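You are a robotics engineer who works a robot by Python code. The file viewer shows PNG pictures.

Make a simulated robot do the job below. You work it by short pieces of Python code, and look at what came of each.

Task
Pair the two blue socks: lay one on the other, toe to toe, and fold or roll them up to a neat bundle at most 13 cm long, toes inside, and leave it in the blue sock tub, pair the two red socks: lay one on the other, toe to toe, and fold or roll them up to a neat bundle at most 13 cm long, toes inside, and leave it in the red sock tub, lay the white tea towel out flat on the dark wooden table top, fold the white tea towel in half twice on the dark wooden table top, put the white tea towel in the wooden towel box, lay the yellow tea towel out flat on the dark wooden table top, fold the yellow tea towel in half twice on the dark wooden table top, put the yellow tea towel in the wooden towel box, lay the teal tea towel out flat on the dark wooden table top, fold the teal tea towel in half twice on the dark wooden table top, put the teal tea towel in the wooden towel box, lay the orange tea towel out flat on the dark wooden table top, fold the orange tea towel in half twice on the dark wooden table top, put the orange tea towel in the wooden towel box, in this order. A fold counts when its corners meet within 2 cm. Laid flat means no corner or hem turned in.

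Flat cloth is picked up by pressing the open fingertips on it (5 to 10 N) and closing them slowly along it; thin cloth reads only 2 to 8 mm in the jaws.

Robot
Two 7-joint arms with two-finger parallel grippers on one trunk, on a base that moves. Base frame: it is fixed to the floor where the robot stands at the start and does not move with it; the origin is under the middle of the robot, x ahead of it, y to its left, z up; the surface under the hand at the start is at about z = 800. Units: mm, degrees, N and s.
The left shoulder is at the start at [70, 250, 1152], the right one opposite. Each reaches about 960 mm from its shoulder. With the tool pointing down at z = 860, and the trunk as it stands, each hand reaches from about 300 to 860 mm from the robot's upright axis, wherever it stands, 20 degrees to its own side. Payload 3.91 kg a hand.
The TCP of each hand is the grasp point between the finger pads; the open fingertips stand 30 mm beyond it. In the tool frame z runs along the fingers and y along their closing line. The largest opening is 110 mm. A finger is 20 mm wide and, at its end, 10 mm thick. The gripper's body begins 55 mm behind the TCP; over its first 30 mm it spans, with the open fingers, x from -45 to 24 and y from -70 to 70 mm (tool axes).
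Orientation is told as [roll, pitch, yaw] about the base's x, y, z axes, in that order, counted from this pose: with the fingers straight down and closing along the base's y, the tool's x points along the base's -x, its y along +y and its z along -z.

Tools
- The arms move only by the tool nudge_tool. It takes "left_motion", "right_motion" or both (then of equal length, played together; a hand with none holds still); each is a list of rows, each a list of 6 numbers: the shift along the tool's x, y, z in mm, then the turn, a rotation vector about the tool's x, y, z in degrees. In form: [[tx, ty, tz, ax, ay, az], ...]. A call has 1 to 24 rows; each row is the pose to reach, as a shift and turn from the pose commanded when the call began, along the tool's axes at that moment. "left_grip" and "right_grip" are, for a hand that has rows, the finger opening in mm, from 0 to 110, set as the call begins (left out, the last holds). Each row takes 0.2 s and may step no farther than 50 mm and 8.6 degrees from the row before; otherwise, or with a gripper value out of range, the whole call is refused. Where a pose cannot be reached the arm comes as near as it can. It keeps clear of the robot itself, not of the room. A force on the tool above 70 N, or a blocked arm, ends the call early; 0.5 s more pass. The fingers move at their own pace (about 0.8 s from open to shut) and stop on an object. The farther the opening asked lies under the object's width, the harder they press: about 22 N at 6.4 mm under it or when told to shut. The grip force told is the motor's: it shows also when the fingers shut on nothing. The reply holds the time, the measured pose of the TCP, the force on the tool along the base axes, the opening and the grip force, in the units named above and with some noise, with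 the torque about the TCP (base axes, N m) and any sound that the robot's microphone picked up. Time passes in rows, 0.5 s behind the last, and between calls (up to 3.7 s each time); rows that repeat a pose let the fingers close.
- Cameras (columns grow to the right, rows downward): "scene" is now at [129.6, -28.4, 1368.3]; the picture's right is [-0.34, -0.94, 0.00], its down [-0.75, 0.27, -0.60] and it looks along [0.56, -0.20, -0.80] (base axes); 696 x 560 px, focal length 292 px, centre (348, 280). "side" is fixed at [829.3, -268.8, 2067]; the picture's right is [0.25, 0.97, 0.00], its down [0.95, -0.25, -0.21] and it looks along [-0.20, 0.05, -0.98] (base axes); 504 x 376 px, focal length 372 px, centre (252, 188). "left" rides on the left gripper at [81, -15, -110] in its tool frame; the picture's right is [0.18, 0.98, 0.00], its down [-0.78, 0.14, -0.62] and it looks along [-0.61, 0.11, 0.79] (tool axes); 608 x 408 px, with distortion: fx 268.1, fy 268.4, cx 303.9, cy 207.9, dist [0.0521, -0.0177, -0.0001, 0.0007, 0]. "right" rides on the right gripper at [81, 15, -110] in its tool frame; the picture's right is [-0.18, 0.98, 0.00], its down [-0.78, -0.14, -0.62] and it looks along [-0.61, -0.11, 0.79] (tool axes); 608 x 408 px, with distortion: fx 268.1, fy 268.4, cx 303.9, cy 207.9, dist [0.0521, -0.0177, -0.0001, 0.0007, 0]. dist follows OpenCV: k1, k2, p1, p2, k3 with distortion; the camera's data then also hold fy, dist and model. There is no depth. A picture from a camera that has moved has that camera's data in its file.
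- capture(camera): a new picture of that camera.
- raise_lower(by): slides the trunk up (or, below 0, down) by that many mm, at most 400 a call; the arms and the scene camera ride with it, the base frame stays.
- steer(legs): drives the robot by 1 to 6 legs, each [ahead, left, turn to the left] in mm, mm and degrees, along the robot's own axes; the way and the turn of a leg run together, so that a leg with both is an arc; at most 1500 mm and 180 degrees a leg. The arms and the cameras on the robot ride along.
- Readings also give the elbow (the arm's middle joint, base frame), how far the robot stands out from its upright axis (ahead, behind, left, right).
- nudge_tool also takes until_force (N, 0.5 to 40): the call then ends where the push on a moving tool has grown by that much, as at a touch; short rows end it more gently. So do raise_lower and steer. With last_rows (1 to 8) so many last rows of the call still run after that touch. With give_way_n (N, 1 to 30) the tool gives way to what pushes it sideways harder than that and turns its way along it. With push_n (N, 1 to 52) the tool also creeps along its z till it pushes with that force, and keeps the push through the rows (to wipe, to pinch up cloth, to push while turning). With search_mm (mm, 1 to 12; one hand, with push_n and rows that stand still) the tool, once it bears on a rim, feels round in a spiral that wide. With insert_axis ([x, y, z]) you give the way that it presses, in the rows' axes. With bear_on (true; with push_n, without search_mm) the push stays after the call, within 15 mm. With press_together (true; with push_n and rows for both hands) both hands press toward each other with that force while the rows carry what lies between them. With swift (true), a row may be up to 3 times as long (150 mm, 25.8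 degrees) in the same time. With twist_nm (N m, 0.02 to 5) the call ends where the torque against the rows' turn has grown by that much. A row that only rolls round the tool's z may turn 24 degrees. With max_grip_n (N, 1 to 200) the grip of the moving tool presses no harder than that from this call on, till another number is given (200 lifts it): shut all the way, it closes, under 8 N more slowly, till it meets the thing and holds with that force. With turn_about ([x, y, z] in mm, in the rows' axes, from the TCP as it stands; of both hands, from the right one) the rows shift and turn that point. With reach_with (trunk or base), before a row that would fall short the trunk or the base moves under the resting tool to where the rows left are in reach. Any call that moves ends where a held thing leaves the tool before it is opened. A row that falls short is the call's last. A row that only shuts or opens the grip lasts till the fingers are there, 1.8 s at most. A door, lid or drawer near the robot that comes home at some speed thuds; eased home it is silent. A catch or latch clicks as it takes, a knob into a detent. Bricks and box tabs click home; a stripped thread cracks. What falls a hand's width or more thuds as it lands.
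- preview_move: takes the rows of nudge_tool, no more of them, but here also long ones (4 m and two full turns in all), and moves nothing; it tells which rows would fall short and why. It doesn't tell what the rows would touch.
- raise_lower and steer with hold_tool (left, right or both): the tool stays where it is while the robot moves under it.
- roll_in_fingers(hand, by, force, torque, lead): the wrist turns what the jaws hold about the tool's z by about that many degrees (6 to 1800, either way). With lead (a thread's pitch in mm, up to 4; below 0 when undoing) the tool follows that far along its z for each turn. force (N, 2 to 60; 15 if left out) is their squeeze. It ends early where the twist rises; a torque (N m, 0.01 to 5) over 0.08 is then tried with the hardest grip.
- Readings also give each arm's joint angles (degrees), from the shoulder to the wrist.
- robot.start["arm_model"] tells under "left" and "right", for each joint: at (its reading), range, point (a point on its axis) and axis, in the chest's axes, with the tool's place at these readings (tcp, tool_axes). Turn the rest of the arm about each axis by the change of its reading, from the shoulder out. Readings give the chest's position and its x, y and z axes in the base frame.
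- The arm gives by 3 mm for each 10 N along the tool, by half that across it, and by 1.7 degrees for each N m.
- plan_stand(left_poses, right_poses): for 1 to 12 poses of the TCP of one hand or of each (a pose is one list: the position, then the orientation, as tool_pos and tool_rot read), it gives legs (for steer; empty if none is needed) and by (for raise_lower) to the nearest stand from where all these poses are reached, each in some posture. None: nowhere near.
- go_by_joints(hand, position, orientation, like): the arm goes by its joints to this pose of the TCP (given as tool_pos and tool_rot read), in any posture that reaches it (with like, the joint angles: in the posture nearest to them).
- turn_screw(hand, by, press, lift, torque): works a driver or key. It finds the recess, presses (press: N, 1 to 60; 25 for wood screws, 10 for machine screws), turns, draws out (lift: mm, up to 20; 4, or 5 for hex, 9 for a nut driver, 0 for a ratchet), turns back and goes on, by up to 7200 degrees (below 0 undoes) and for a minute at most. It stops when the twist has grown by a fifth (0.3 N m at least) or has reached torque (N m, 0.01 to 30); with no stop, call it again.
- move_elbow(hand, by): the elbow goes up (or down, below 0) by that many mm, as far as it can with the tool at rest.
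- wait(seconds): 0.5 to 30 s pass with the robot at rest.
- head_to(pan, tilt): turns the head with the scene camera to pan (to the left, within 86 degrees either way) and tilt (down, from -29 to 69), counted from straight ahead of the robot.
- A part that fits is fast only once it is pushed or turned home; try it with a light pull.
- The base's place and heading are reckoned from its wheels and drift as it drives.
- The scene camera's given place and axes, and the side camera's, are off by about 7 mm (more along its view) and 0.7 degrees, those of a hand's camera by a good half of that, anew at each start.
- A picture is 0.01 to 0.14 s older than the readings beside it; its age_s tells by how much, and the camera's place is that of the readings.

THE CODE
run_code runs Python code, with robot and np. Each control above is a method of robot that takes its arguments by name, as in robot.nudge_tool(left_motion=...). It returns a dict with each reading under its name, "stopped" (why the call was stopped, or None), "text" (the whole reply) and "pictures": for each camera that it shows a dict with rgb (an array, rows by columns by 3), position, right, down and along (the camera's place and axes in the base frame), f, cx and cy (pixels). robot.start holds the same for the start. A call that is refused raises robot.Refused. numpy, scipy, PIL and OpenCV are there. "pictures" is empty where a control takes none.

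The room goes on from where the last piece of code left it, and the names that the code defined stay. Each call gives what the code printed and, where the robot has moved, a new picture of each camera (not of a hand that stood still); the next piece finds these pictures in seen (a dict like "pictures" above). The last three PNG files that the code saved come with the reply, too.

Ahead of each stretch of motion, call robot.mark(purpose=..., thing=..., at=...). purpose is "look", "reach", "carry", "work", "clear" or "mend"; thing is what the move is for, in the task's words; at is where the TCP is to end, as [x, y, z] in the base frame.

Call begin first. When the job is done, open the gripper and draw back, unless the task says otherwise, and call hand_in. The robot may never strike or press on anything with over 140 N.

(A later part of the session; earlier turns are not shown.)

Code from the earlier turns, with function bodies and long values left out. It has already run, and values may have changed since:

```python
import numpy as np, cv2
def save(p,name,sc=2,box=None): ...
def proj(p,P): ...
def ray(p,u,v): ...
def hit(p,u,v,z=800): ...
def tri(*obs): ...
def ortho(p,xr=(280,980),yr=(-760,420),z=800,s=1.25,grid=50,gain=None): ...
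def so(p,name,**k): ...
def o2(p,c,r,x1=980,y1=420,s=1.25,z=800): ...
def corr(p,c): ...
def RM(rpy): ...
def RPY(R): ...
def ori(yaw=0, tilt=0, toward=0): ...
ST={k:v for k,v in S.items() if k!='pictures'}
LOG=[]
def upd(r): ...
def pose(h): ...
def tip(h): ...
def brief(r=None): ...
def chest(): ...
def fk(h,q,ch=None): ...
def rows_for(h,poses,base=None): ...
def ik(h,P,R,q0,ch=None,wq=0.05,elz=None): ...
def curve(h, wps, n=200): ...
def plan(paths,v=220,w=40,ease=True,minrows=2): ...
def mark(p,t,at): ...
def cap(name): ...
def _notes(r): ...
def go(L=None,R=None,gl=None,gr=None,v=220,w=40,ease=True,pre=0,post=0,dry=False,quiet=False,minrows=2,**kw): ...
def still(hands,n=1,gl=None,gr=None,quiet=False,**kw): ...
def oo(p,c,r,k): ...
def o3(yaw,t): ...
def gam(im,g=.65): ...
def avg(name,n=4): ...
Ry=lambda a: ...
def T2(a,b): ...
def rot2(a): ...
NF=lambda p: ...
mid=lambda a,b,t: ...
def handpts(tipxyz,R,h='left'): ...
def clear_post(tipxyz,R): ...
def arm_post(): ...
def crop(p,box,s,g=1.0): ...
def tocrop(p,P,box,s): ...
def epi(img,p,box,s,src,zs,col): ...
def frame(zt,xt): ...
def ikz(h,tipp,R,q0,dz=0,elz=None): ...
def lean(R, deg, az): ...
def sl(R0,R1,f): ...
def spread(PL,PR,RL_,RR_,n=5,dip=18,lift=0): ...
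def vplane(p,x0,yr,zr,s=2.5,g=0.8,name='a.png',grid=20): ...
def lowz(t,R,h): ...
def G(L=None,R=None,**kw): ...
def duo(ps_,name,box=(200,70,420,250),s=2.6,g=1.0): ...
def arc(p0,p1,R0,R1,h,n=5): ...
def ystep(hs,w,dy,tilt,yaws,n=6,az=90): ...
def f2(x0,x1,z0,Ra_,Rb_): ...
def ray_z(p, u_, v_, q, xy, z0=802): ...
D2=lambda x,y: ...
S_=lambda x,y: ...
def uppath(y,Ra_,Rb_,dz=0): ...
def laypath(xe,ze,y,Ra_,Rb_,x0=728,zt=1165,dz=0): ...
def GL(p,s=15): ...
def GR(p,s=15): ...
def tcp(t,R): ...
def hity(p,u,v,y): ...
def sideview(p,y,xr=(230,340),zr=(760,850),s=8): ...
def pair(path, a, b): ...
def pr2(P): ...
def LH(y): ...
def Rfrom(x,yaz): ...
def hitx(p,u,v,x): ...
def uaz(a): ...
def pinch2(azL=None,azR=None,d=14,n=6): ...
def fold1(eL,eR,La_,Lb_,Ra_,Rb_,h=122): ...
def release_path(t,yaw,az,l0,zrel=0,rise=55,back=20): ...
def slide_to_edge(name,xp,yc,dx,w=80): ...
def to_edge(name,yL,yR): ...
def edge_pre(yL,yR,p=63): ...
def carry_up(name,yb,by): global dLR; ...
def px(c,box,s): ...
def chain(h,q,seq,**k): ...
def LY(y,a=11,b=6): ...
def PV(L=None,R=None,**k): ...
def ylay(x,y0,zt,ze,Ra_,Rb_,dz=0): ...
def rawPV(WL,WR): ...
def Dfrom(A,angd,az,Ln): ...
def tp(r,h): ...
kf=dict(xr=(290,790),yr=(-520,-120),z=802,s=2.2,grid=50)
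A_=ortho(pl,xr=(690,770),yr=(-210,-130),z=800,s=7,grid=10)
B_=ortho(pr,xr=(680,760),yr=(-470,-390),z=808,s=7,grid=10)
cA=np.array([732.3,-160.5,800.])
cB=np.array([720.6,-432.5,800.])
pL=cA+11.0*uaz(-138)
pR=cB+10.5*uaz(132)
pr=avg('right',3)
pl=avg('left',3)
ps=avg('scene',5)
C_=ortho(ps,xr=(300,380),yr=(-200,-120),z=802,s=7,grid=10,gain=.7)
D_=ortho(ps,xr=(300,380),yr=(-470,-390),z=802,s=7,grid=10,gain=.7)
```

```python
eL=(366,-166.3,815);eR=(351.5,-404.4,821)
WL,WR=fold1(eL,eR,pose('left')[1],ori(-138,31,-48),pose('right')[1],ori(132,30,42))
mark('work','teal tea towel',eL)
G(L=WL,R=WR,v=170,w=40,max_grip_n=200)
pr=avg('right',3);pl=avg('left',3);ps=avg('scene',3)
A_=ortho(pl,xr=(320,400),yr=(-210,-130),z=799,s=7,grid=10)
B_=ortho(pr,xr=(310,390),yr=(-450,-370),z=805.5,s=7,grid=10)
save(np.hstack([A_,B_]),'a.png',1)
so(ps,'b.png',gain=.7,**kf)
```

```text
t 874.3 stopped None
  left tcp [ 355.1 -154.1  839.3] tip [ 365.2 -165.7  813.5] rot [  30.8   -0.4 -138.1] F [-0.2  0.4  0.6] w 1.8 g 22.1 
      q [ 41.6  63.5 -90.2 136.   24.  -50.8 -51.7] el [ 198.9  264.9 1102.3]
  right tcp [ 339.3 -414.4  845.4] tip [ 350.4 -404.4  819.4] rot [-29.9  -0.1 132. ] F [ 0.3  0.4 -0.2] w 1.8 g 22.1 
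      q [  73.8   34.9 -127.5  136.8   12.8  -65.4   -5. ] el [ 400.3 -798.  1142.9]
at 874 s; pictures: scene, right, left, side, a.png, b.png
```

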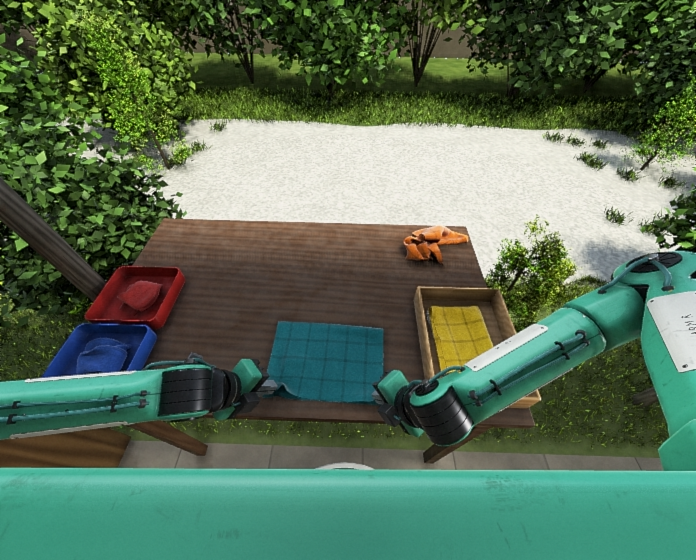

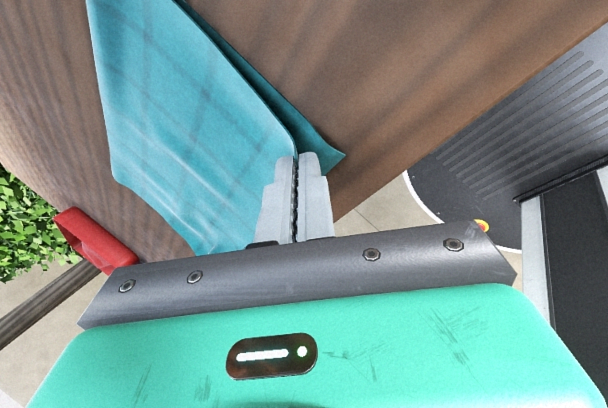

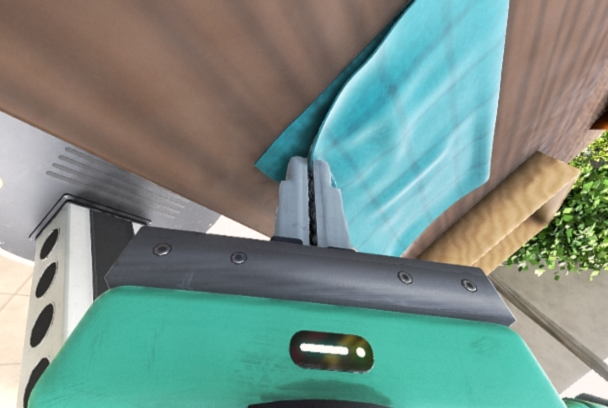

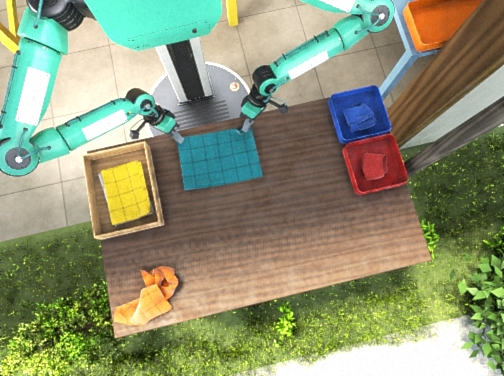

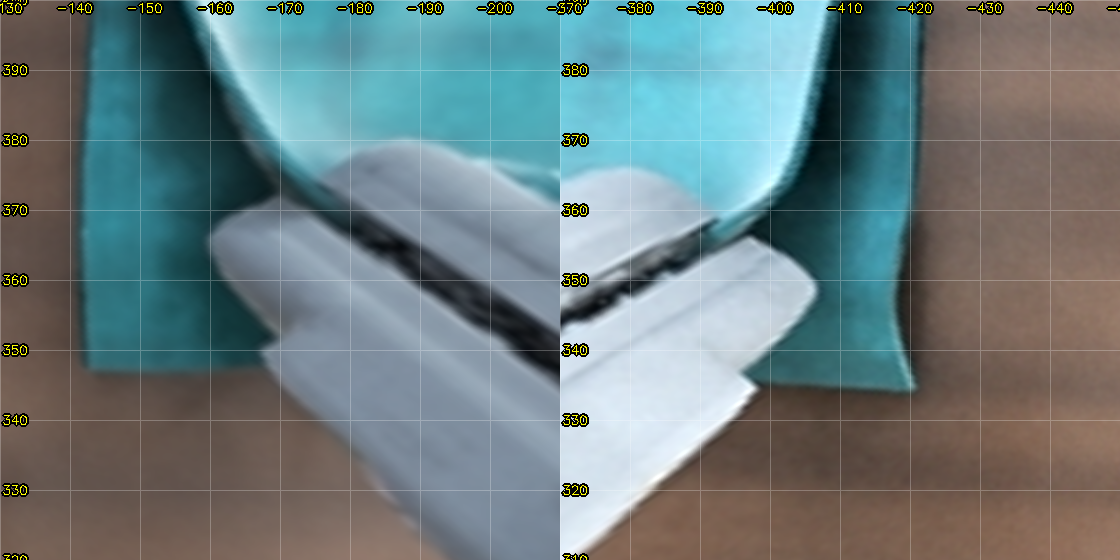

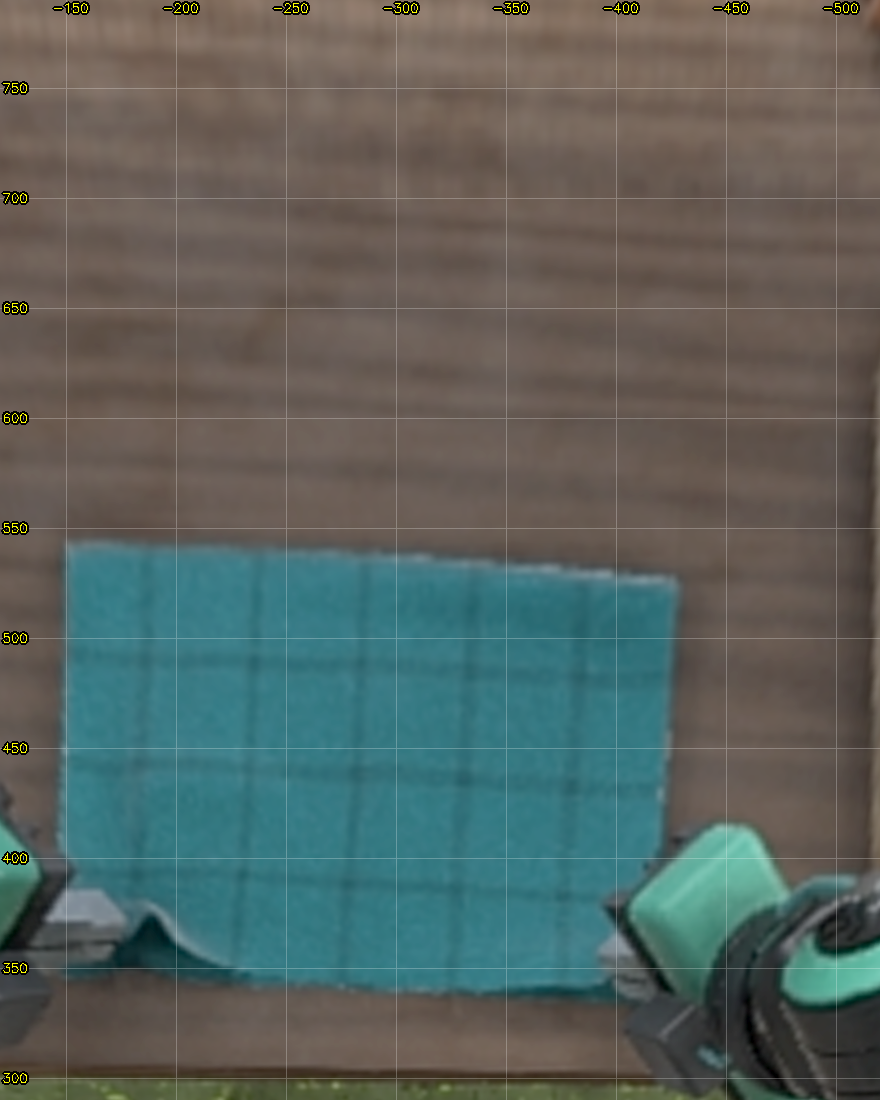

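```python
tl,tr=tip('left'),tip('right')
mark('work','teal tea towel',tl+[0,5.5,0])
go(L=[(tl+[0,5.5,0],None)],v=40,quiet=True)
tl=tip('left')
mark('clear','teal tea towel',tl+[0,20,55])
WL=release_path(tl,-138,-48,31);WR=release_path(tr,132,42,30)
G(L=WL,R=WR,gl=24,gr=24,v=90,w=25)
pr=avg('right',3);pl=avg('left',3);ps=avg('scene',3)
A_=ortho(pl,xr=(320,400),yr=(-200,-120),z=800,s=7,grid=10)
B_=ortho(pr,xr=(310,390),yr=(-450,-370),z=806.5,s=7,grid=10)
save(np.hstack([A_,B_]),'a.png',1)
so(ps,'b.png',gain=.7,xr=(290,600),yr=(-470,-110),z=802,s=3,grid=50)
```

```text
t 877.9 stopped None
  left tcp [ 367.  -140.7  898.2] tip [ 367.3 -140.7  868.2] rot [   0.4    0.4 -138. ] F [0.2 0.3 0.3] w 23.9 g 0.1 
      q [ 59.7  52.5 -88.9 134.5  60.  -86.6 -55.8] el [ 294.   222.  1120.9]
  right tcp [ 350.7 -422.   904.9] tip [ 350.7 -422.   874.9] rot [  0.1   0.  132.3] F [-0.2  0.5 -0.7] w 23.9 g 0.1 
      q [  91.4   26.5 -121.6  131.8   69.   -66.6  -22.3] el [ 445.1 -745.1 1250. ]
at 878 s; pictures: scene, right, left, side, a.png, b.png
```

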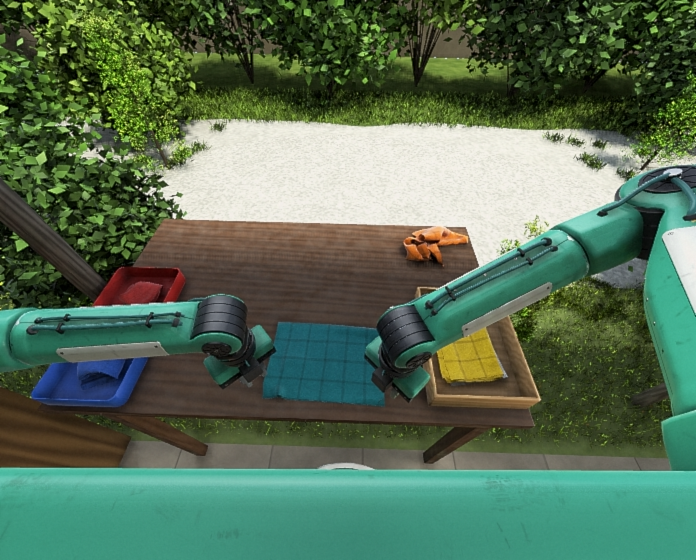

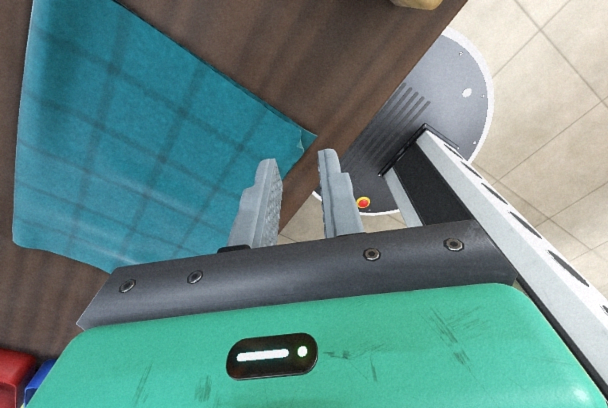

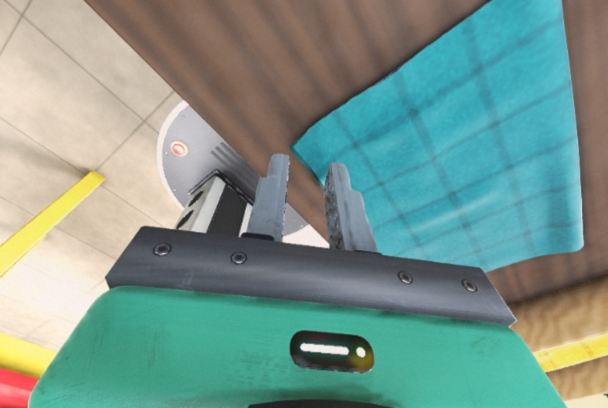

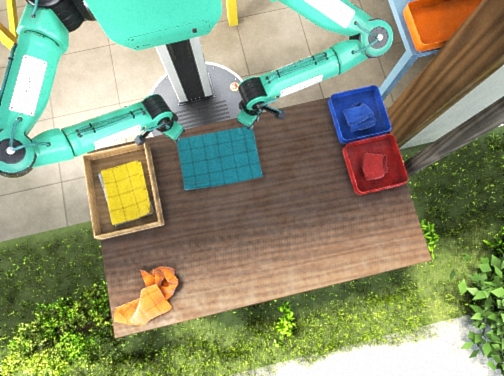

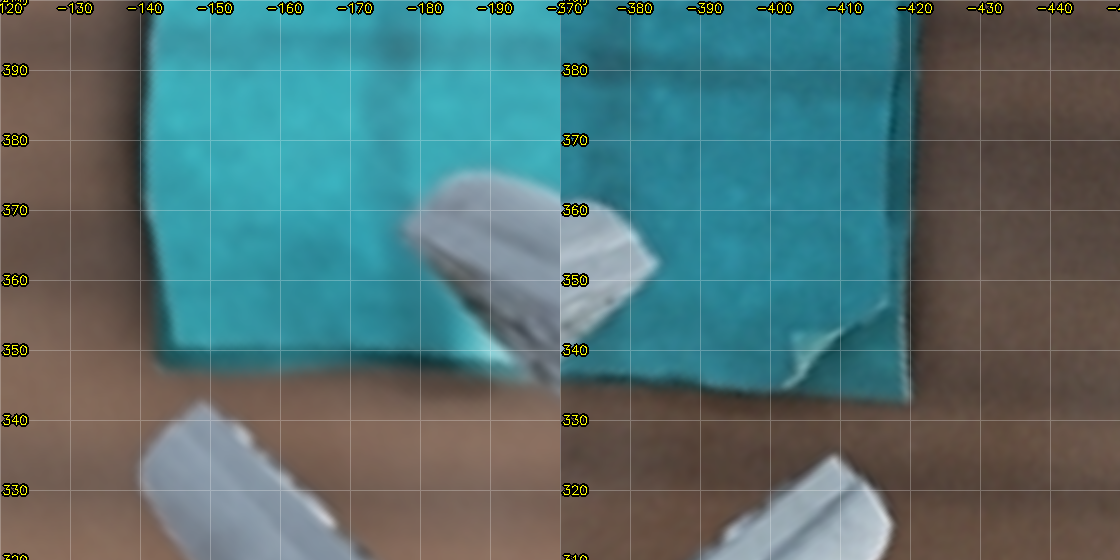

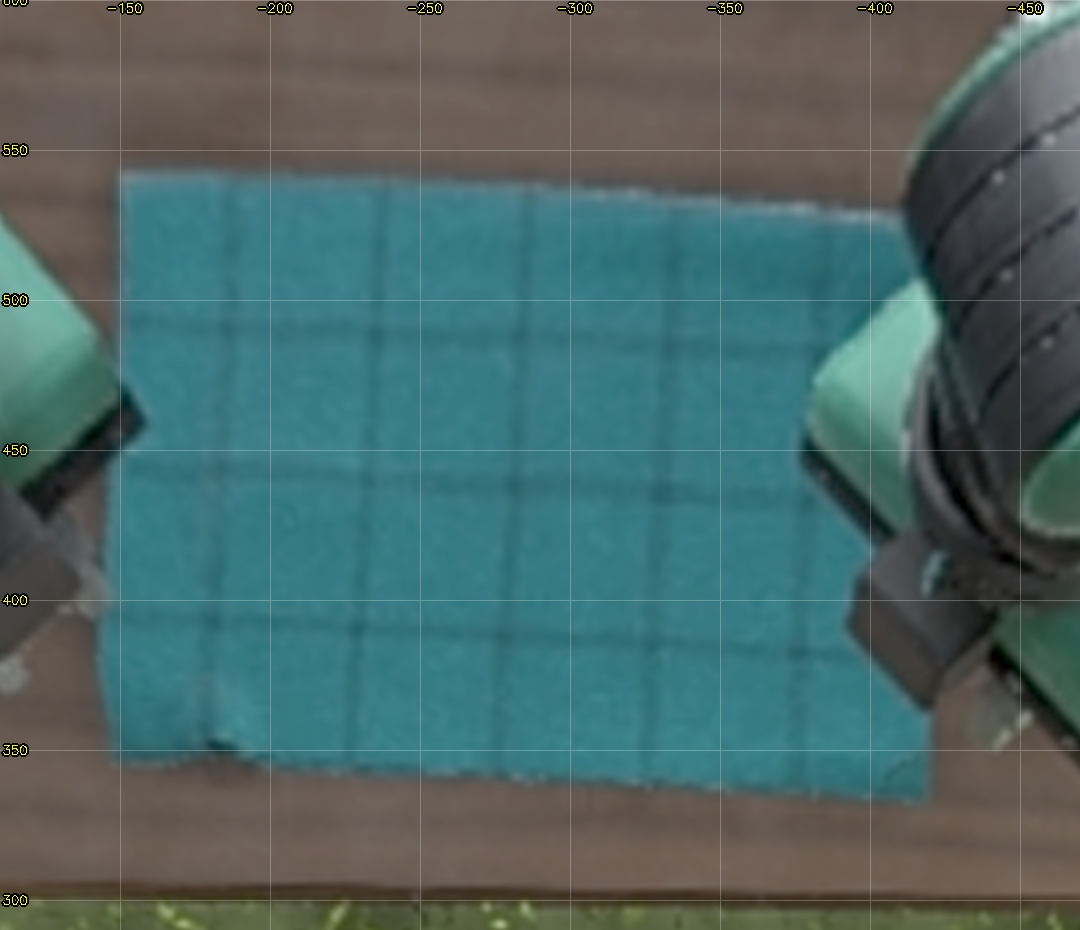

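```python
pr=avg('right',5);ps=avg('scene',5)
b2=(275,110,335,170);b1=(360,385,400,415)
save(np.hstack([crop(pr,b2,12,.7),crop(ps,(355,375,400,420),16,.6)]),'a.png',1)
print(pr['position'])
```

```text
[ 389.5 -488.9 1012.1]
at 878 s; pictures: a.png
```

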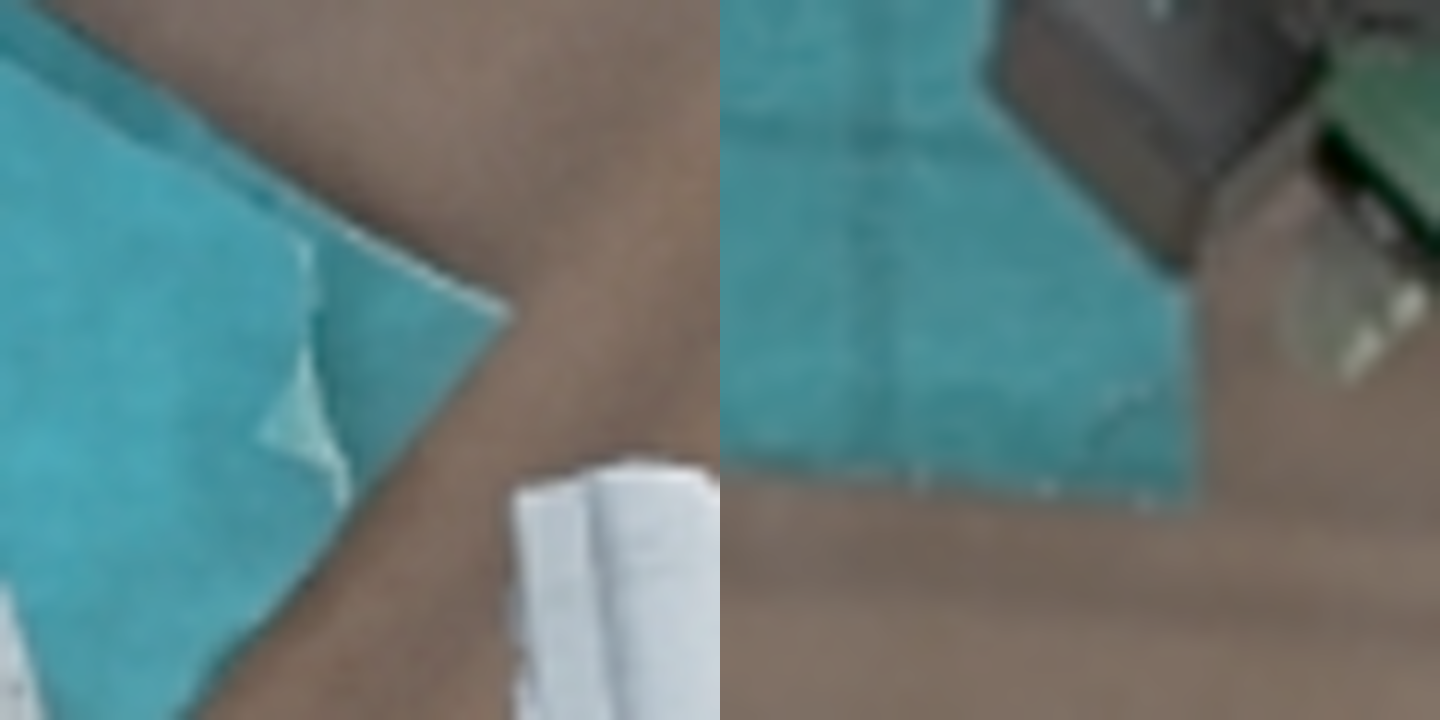

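```python
mark('work','teal tea towel',(338.5,-411,808))
cF=np.array([541,-146.,800]);pF=cF+11*uaz(-132)
G(R=[((360,-398,840),ori(132)),((359,-392,815),ori(132)),((351,-399,811),ori(132)),((338,-411.5,809.5),ori(132))],
  L=[((420,-140,872),ori(-160)),((480,-146,868),ori(-190)),((515,-151,856),ori(-210,2,-132)),((pF[0],pF[1],846),ori(-222,3,-132))],gr=0,gl=32,v=110,w=42,quiet=True)
still(['right'],3,push_n=3)
pl=avg('left',3)
A_=ortho(pl,xr=(500,580),yr=(-190,-110),z=802,s=8,grid=10)
save(A_,'a.png',1)
```

```text
t 881.7 stopped None
  left tcp [ 535.2 -153.3  875.2] tip [ 534.  -154.4  845.2] rot [  3.1  -0.3 138.2] F [0.  0.4 0.4] w 32.0 g 0.0 
      q [  71.2   41.9  -93.4  104.4   75.   -77.4 -158.3] el [ 364.1  170.  1147.9]
  right tcp [ 337.8 -411.4  835.5] tip [ 337.9 -411.5  805.5] rot [ -0.1   0.3 131.8] F [0.  0.7 0.5] w 0.0 g 16.9 
      q [  82.9   22.9 -125.2  126.9   59.3  -65.5  -18.1] el [ 450. -722. 1192.]
at 882 s; pictures: scene, right, left, side, a.png
```

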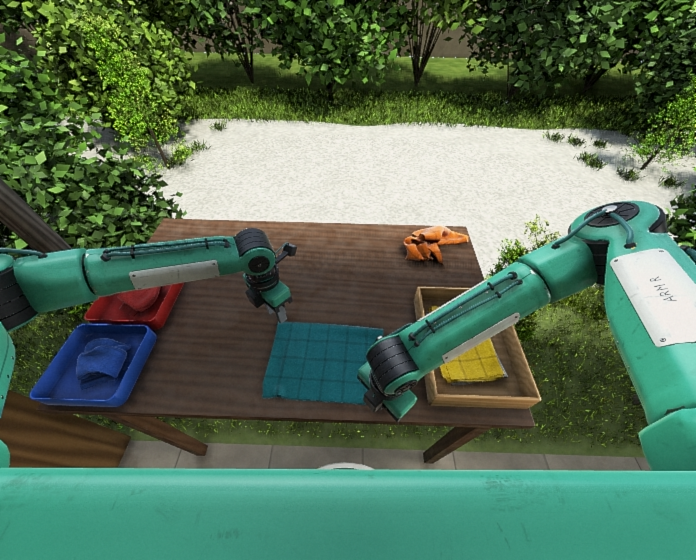

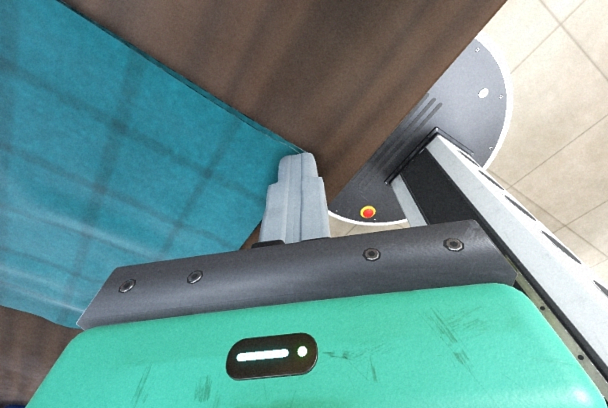

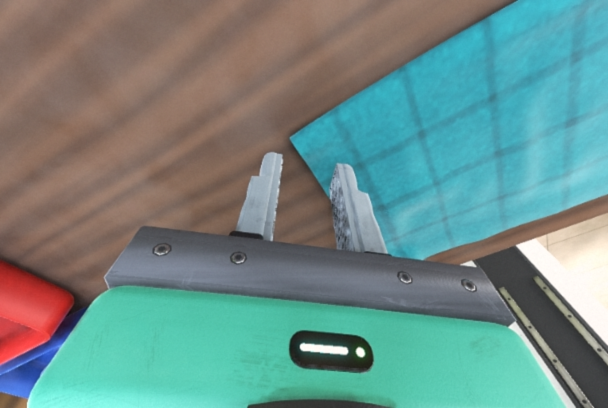

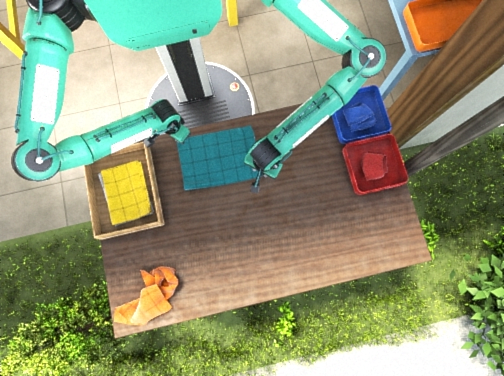

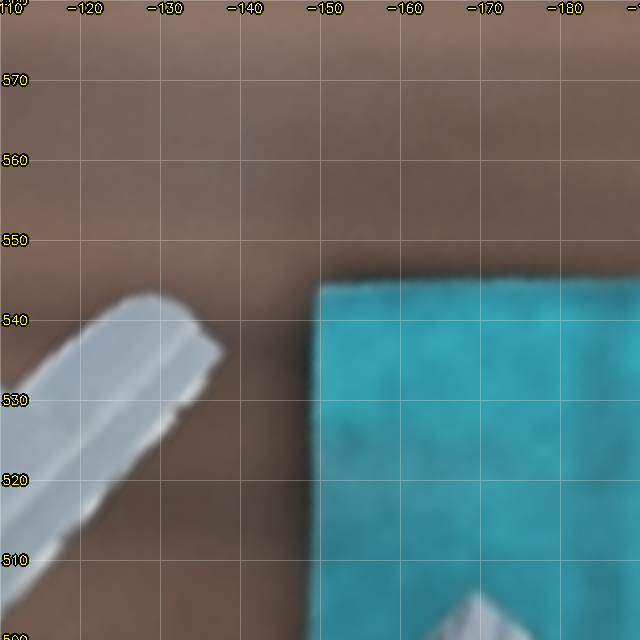

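```python
mark('reach','teal tea towel',(356,-151,803))
G(R=[((338,-411,828),ori(131)),((343,-385,856),ori(120))],gr=32,v=160,quiet=True)
pr=avg('right',4)
save(ortho(pr,xr=(310,390),yr=(-450,-370),z=806.5,s=9,grid=10,gain=.8),'a.png',1)
```

```text
at 883 s; pictures: scene, right, side, a.png
```

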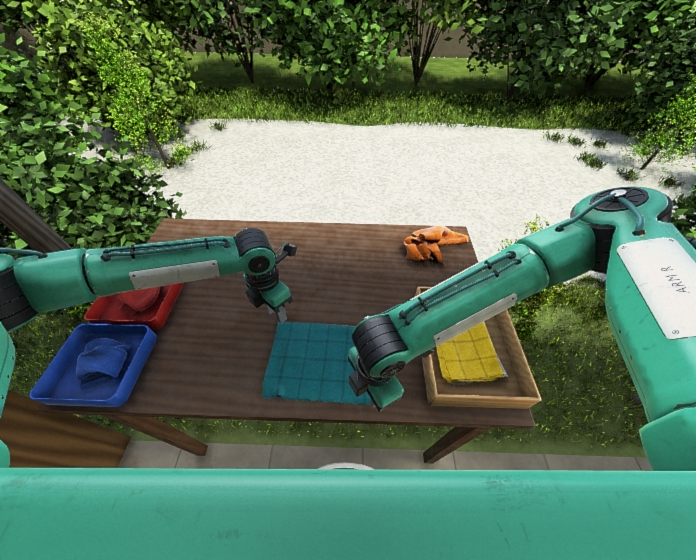

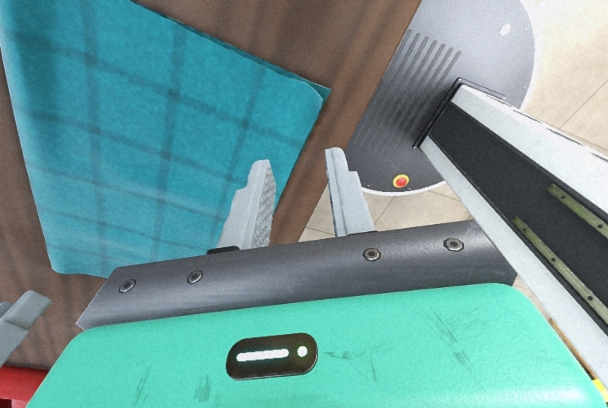

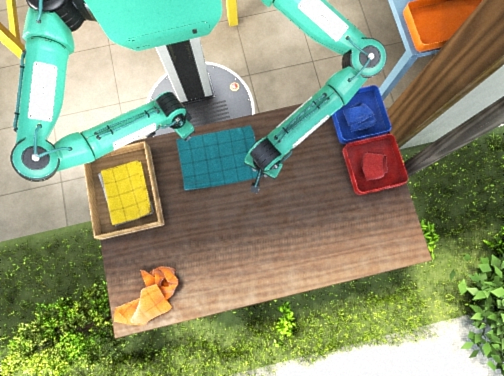

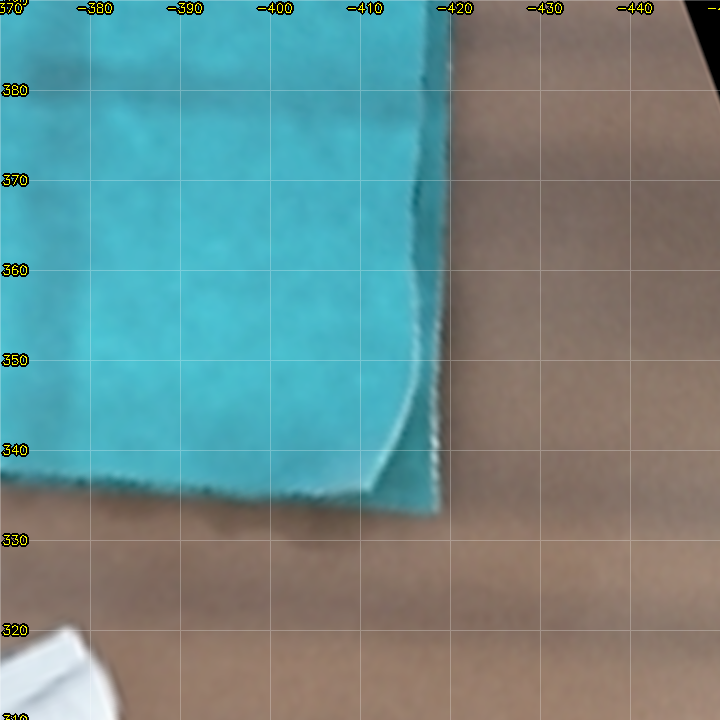

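```python
pN=np.array([348,-148.5,800])+11*uaz(-42)
G(R=[((350,-270,868),ori(85)),((pN[0],pN[1],846),ori(48,4,-42))],v=200,w=42)
pr=avg('right',4);pl=avg('left',3)
save(np.hstack([ortho(pr,xr=(320,400),yr=(-200,-120),z=805.5,s=8,grid=10,gain=.8),ortho(pl,xr=(500,580),yr=(-190,-110),z=802,s=8,grid=10)]),'a.png',1)
save(crop(pr,(230,90,370,200),7,.7),'b.png',1)
```

```text
t 885.4 stopped None
  left tcp [ 535.2 -153.   875.2] tip [ 534.  -154.1  845.2] rot [  3.1  -0.3 138.2] F [0.1 0.2 0.3] w 32.0 g 0.1 
      q [  71.3   41.8  -93.4  104.4   75.1  -77.5 -158.2] el [ 363.7  169.2 1148. ]
  right tcp [ 354.8 -154.   876.3] tip [ 356.2 -155.4  846.4] rot [-3.9  0.2 48.1] F [-0.2  0.5 -0.8] w 32.0 g 0.1 
      q [  74.5  -10.1 -105.3   96.4   71.3  -83.3   62.8] el [ 451.1 -493.1 1139.9]
at 885 s; pictures: scene, right, side, a.png, b.png
```

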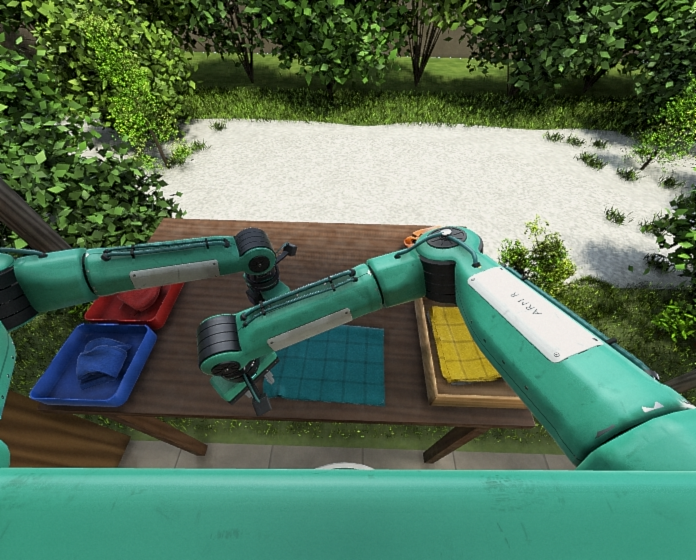

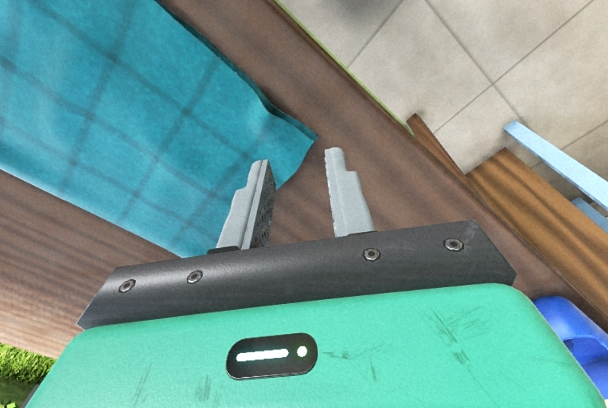

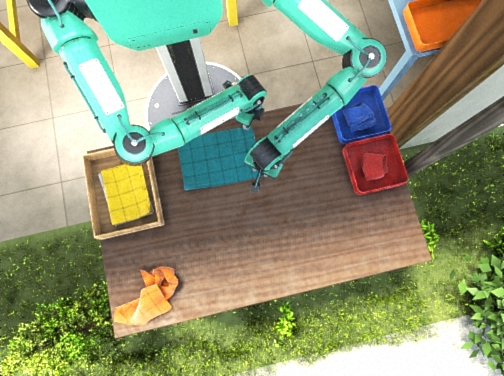

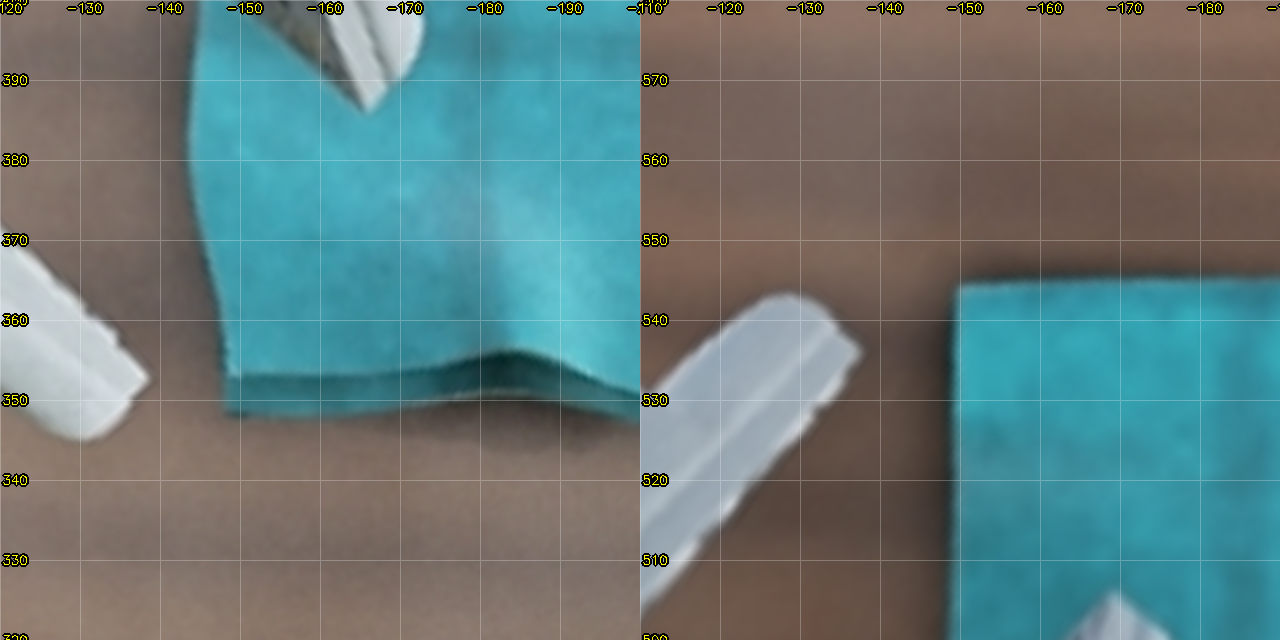

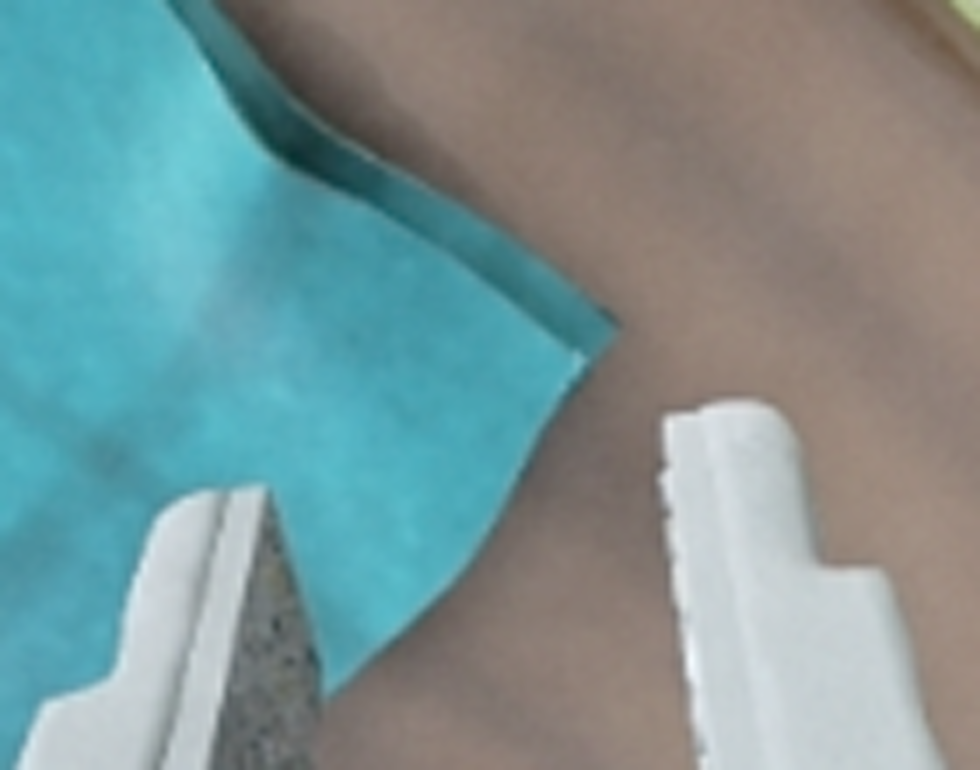

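```python
cN=np.array([348,-148.,800]);cF=np.array([544.3,-149.3,800])
pN=cN+11.5*uaz(-42);pF=cF+11*uaz(-134)
m0={h:(np.array(ST[h+'_moment']),np.array(ST[h+'_wrist_force'])) for h in('left','right')}
mark('reach','teal tea towel',pN)
G(L=[((pF[0],pF[1],804),ori(-224,4,-134))],R=[((pN[0],pN[1],810),ori(48,5.2,-42))],v=110,quiet=True)
still(['left','right'],5,push_n=7)
def load(h,az):
    F=np.array(ST[h+'_wrist_force'])-m0[h][1];M=np.array(ST[h+'_moment'])-m0[h][0]
    p,R_=pose(h);r0=30*R_[:,2]/1000
    M2=M-np.cross(r0,F);u=uaz(az)
    d=1000*(M2@np.cross(u,[0,0,1]))/F[2]
    return F.round(1),M.round(2),'centre of pressure toward interior (mm)',round(d,1)
print(load('right',-42));print(load('left',-134))
```

```text
t 887.7 stopped None
  left tcp [ 537.8 -155.7  830.3] tip [ 536.5 -157.1  800.4] rot [  3.7   0.  135.9] F [-1.5  1.3  8.5] w 31.7 g 0.1 
      q [  67.6   39.9  -94.6   99.8   72.7  -73.6 -162.3] el [ 364.9  159.  1126. ]
  right tcp [ 354.6 -154.4  834.2] tip [ 356.5 -156.1  804.3] rot [-4.9 -0.1 48.2] F [ 1.2 -0.1  6.9] w 31.7 g 0.0 
      q [  71.1  -10.8 -108.8   93.    67.5  -80.9   62.1] el [ 443.  -489.1 1116.8]
(array([ 1.4, -0.6,  7.7]), array([0.1, 0.1, 0. ]), 'centre of pressure toward interior (mm)', np.float64(-27.6))
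(array([-1.6,  1.1,  8.2]), array([ 0.2, -0. ,  0. ]), 'centre of pressure toward interior (mm)', np.float64(-18.8))
at 888 s; pictures: scene, right, left, side
```

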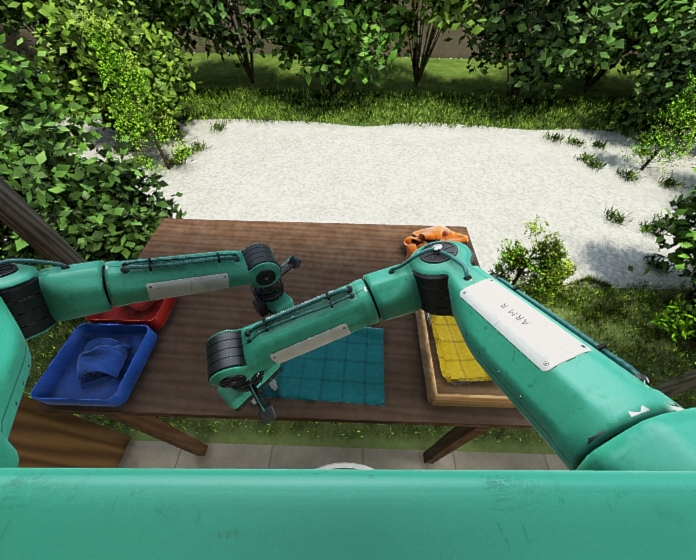

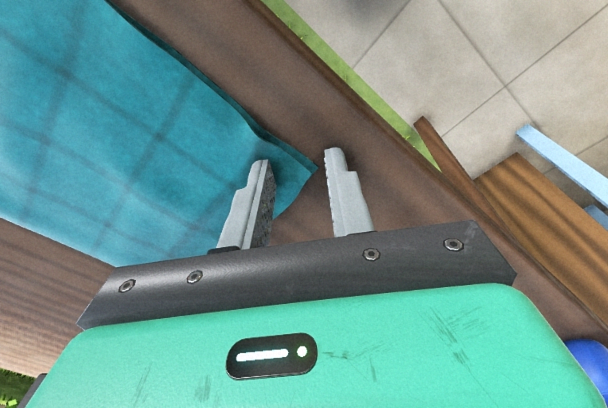

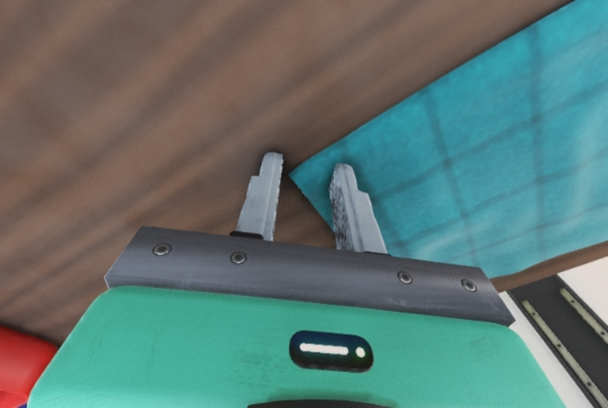

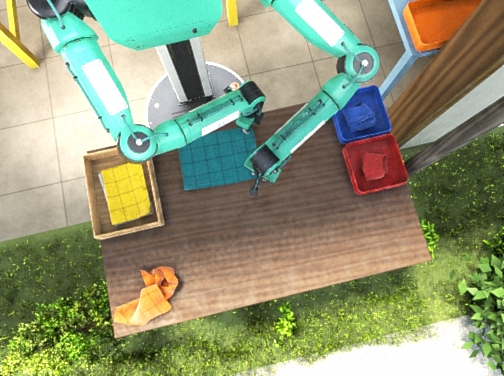

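```python
def cop(r,r0,h,az):
    F=np.array(r[h+'_wrist_force'])-r0[h+'_wrist_force'];M=np.array(r[h+'_moment'])-r0[h+'_moment']
    R_=RM(r[h+'_tool_rot']);M2=M-np.cross(30*R_[:,2]/1000,F);u=uaz(az)
    lam=np.degrees(np.arcsin(R_[:,2]@u))
    return 'lean %.1f w %.1f z %.1f Fz %.1f Fu %.1f cop %.1f'%(lam,r[h+'_gripper_width'],tp(r,h)[2],F[2],F@u,1000*(M2@np.cross(u,[0,0,1]))/F[2])
for i0,ii,azs in[(308,(310,311),(-138,132)),(317,(319,320),(42,132))]:
    for i in ii: print(i,'L',cop(LOG[i],LOG[i0],'left',azs[0]),'| R',cop(LOG[i],LOG[i0],'right',azs[1]))
n=len(LOG)
idx=[i for i in range(355,n) if 'left_tool_pos' in LOG[i] and abs(LOG[i]['time']-866.5)<.1][0]
for i in (idx+2,idx+3): print(i,'L',cop(LOG[i],LOG[idx],'left',-138),'| R',cop(LOG[i],LOG[idx],'right',132))
pr=avg('right',4);pl=avg('left',4)
save(np.hstack([crop(pr,(230,100,370,220),5,.7),crop(pl,(250,100,390,220),5,.7)]),'a.png',1)
```

```text
310 L lean 2.2 w 31.7 z 799.3 Fz 4.8 Fu -0.1 cop 22.2 | R lean 1.8 w 32.0 z 807.5 Fz 8.1 Fu 0.0 cop 6.9
311 L lean 2.1 w 1.8 z 799.9 Fz 5.4 Fu -2.0 cop 11.7 | R lean 1.7 w 2.6 z 808.0 Fz 5.9 Fu -2.2 cop -0.9
319 L lean 4.1 w 31.2 z 800.2 Fz 7.6 Fu 1.8 cop -15.1 | R lean 3.0 w 31.7 z 805.5 Fz 9.4 Fu -2.0 cop 22.4
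320 L lean 4.1 w 2.1 z 800.7 Fz 7.3 Fu -1.1 cop 2.8 | R lean 3.1 w 2.6 z 806.6 Fz 4.2 Fu -0.9 cop 16.0
366 L lean 1.9 w 31.7 z 799.0 Fz 7.7 Fu -0.3 cop 12.5 | R lean 2.8 w 31.7 z 808.0 Fz 6.4 Fu 0.6 cop -20.5
367 L lean 1.8 w 2.1 z 799.2 Fz 7.8 Fu -1.3 cop 4.7 | R lean 3.0 w 2.1 z 807.9 Fz 5.3 Fu -2.0 cop 1.5
at 888 s; pictures: a.png
```

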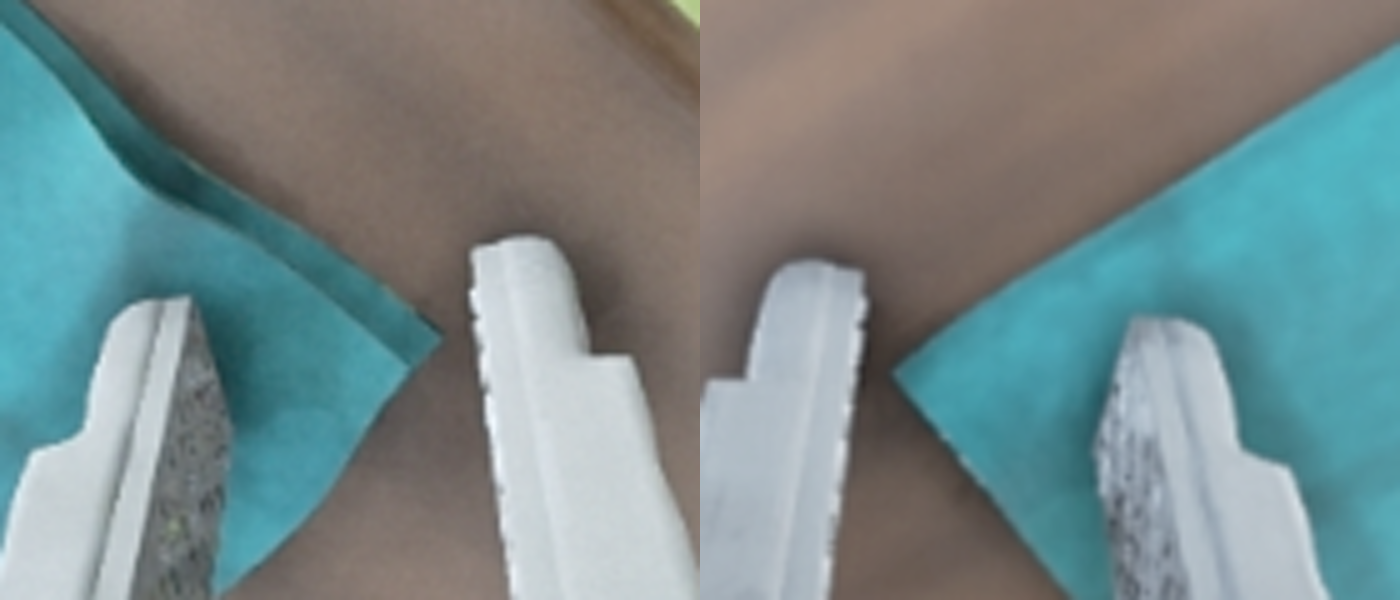

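```python
def pinch3(spec,n=7):
    a={}
    for h,(az,dl,ad) in spec.items():
        t=tip(h);R_=pose(h)[1];ps_=[]
        for l,d in zip(dl,ad):
            Rn=lean(R_,l,az);ps_.append((t+d*uaz(az)-30*Rn[:,2],Rn))
        a[h+'_motion']=rows_for(h,ps_);a[h+'_grip']=0
    r=upd(robot.nudge_tool(**a,push_n=n,max_grip_n=21));_notes(r);brief();return r
pinch3({'right':(-42,[1.6,3.8,6.6,7.2,7.2,7.2],[5.5,9.3,12.6,14,14,14]),'left':(-134,[.7,1.6,2.5,2.8,2.8,2.8],[5,9,12.3,14,14,14])})
pr=avg('right',4);pl=avg('left',4)
save(np.hstack([crop(pr,(230,100,370,220),5,.7),crop(pl,(250,100,390,220),5,.7)]),'a.png',1)
```

```text
t 889.3 stopped None
  left tcp [ 530.1 -165.   830.6] tip [ 527.7 -167.6  800.8] rot [  6.7   0.2 135.9] F [0.9 1.9 6.4] w 2.1 g 21.8 
      q [  66.9   39.9  -93.8  100.1   75.   -73.1 -162.8] el [ 364.   157.9 1122.1]
  right tcp [ 361.6 -160.3  833.8] tip [ 366.5 -164.4  804.5] rot [-12.3  -0.4  48. ] F [-1.7  1.5  4.6] w 1.3 g 21.6 
      q [  72.5  -13.2 -111.2   92.2   65.8  -85.3   64.8] el [ 442.2 -471.9 1127. ]
at 889 s; pictures: scene, right, left, side, a.png
```

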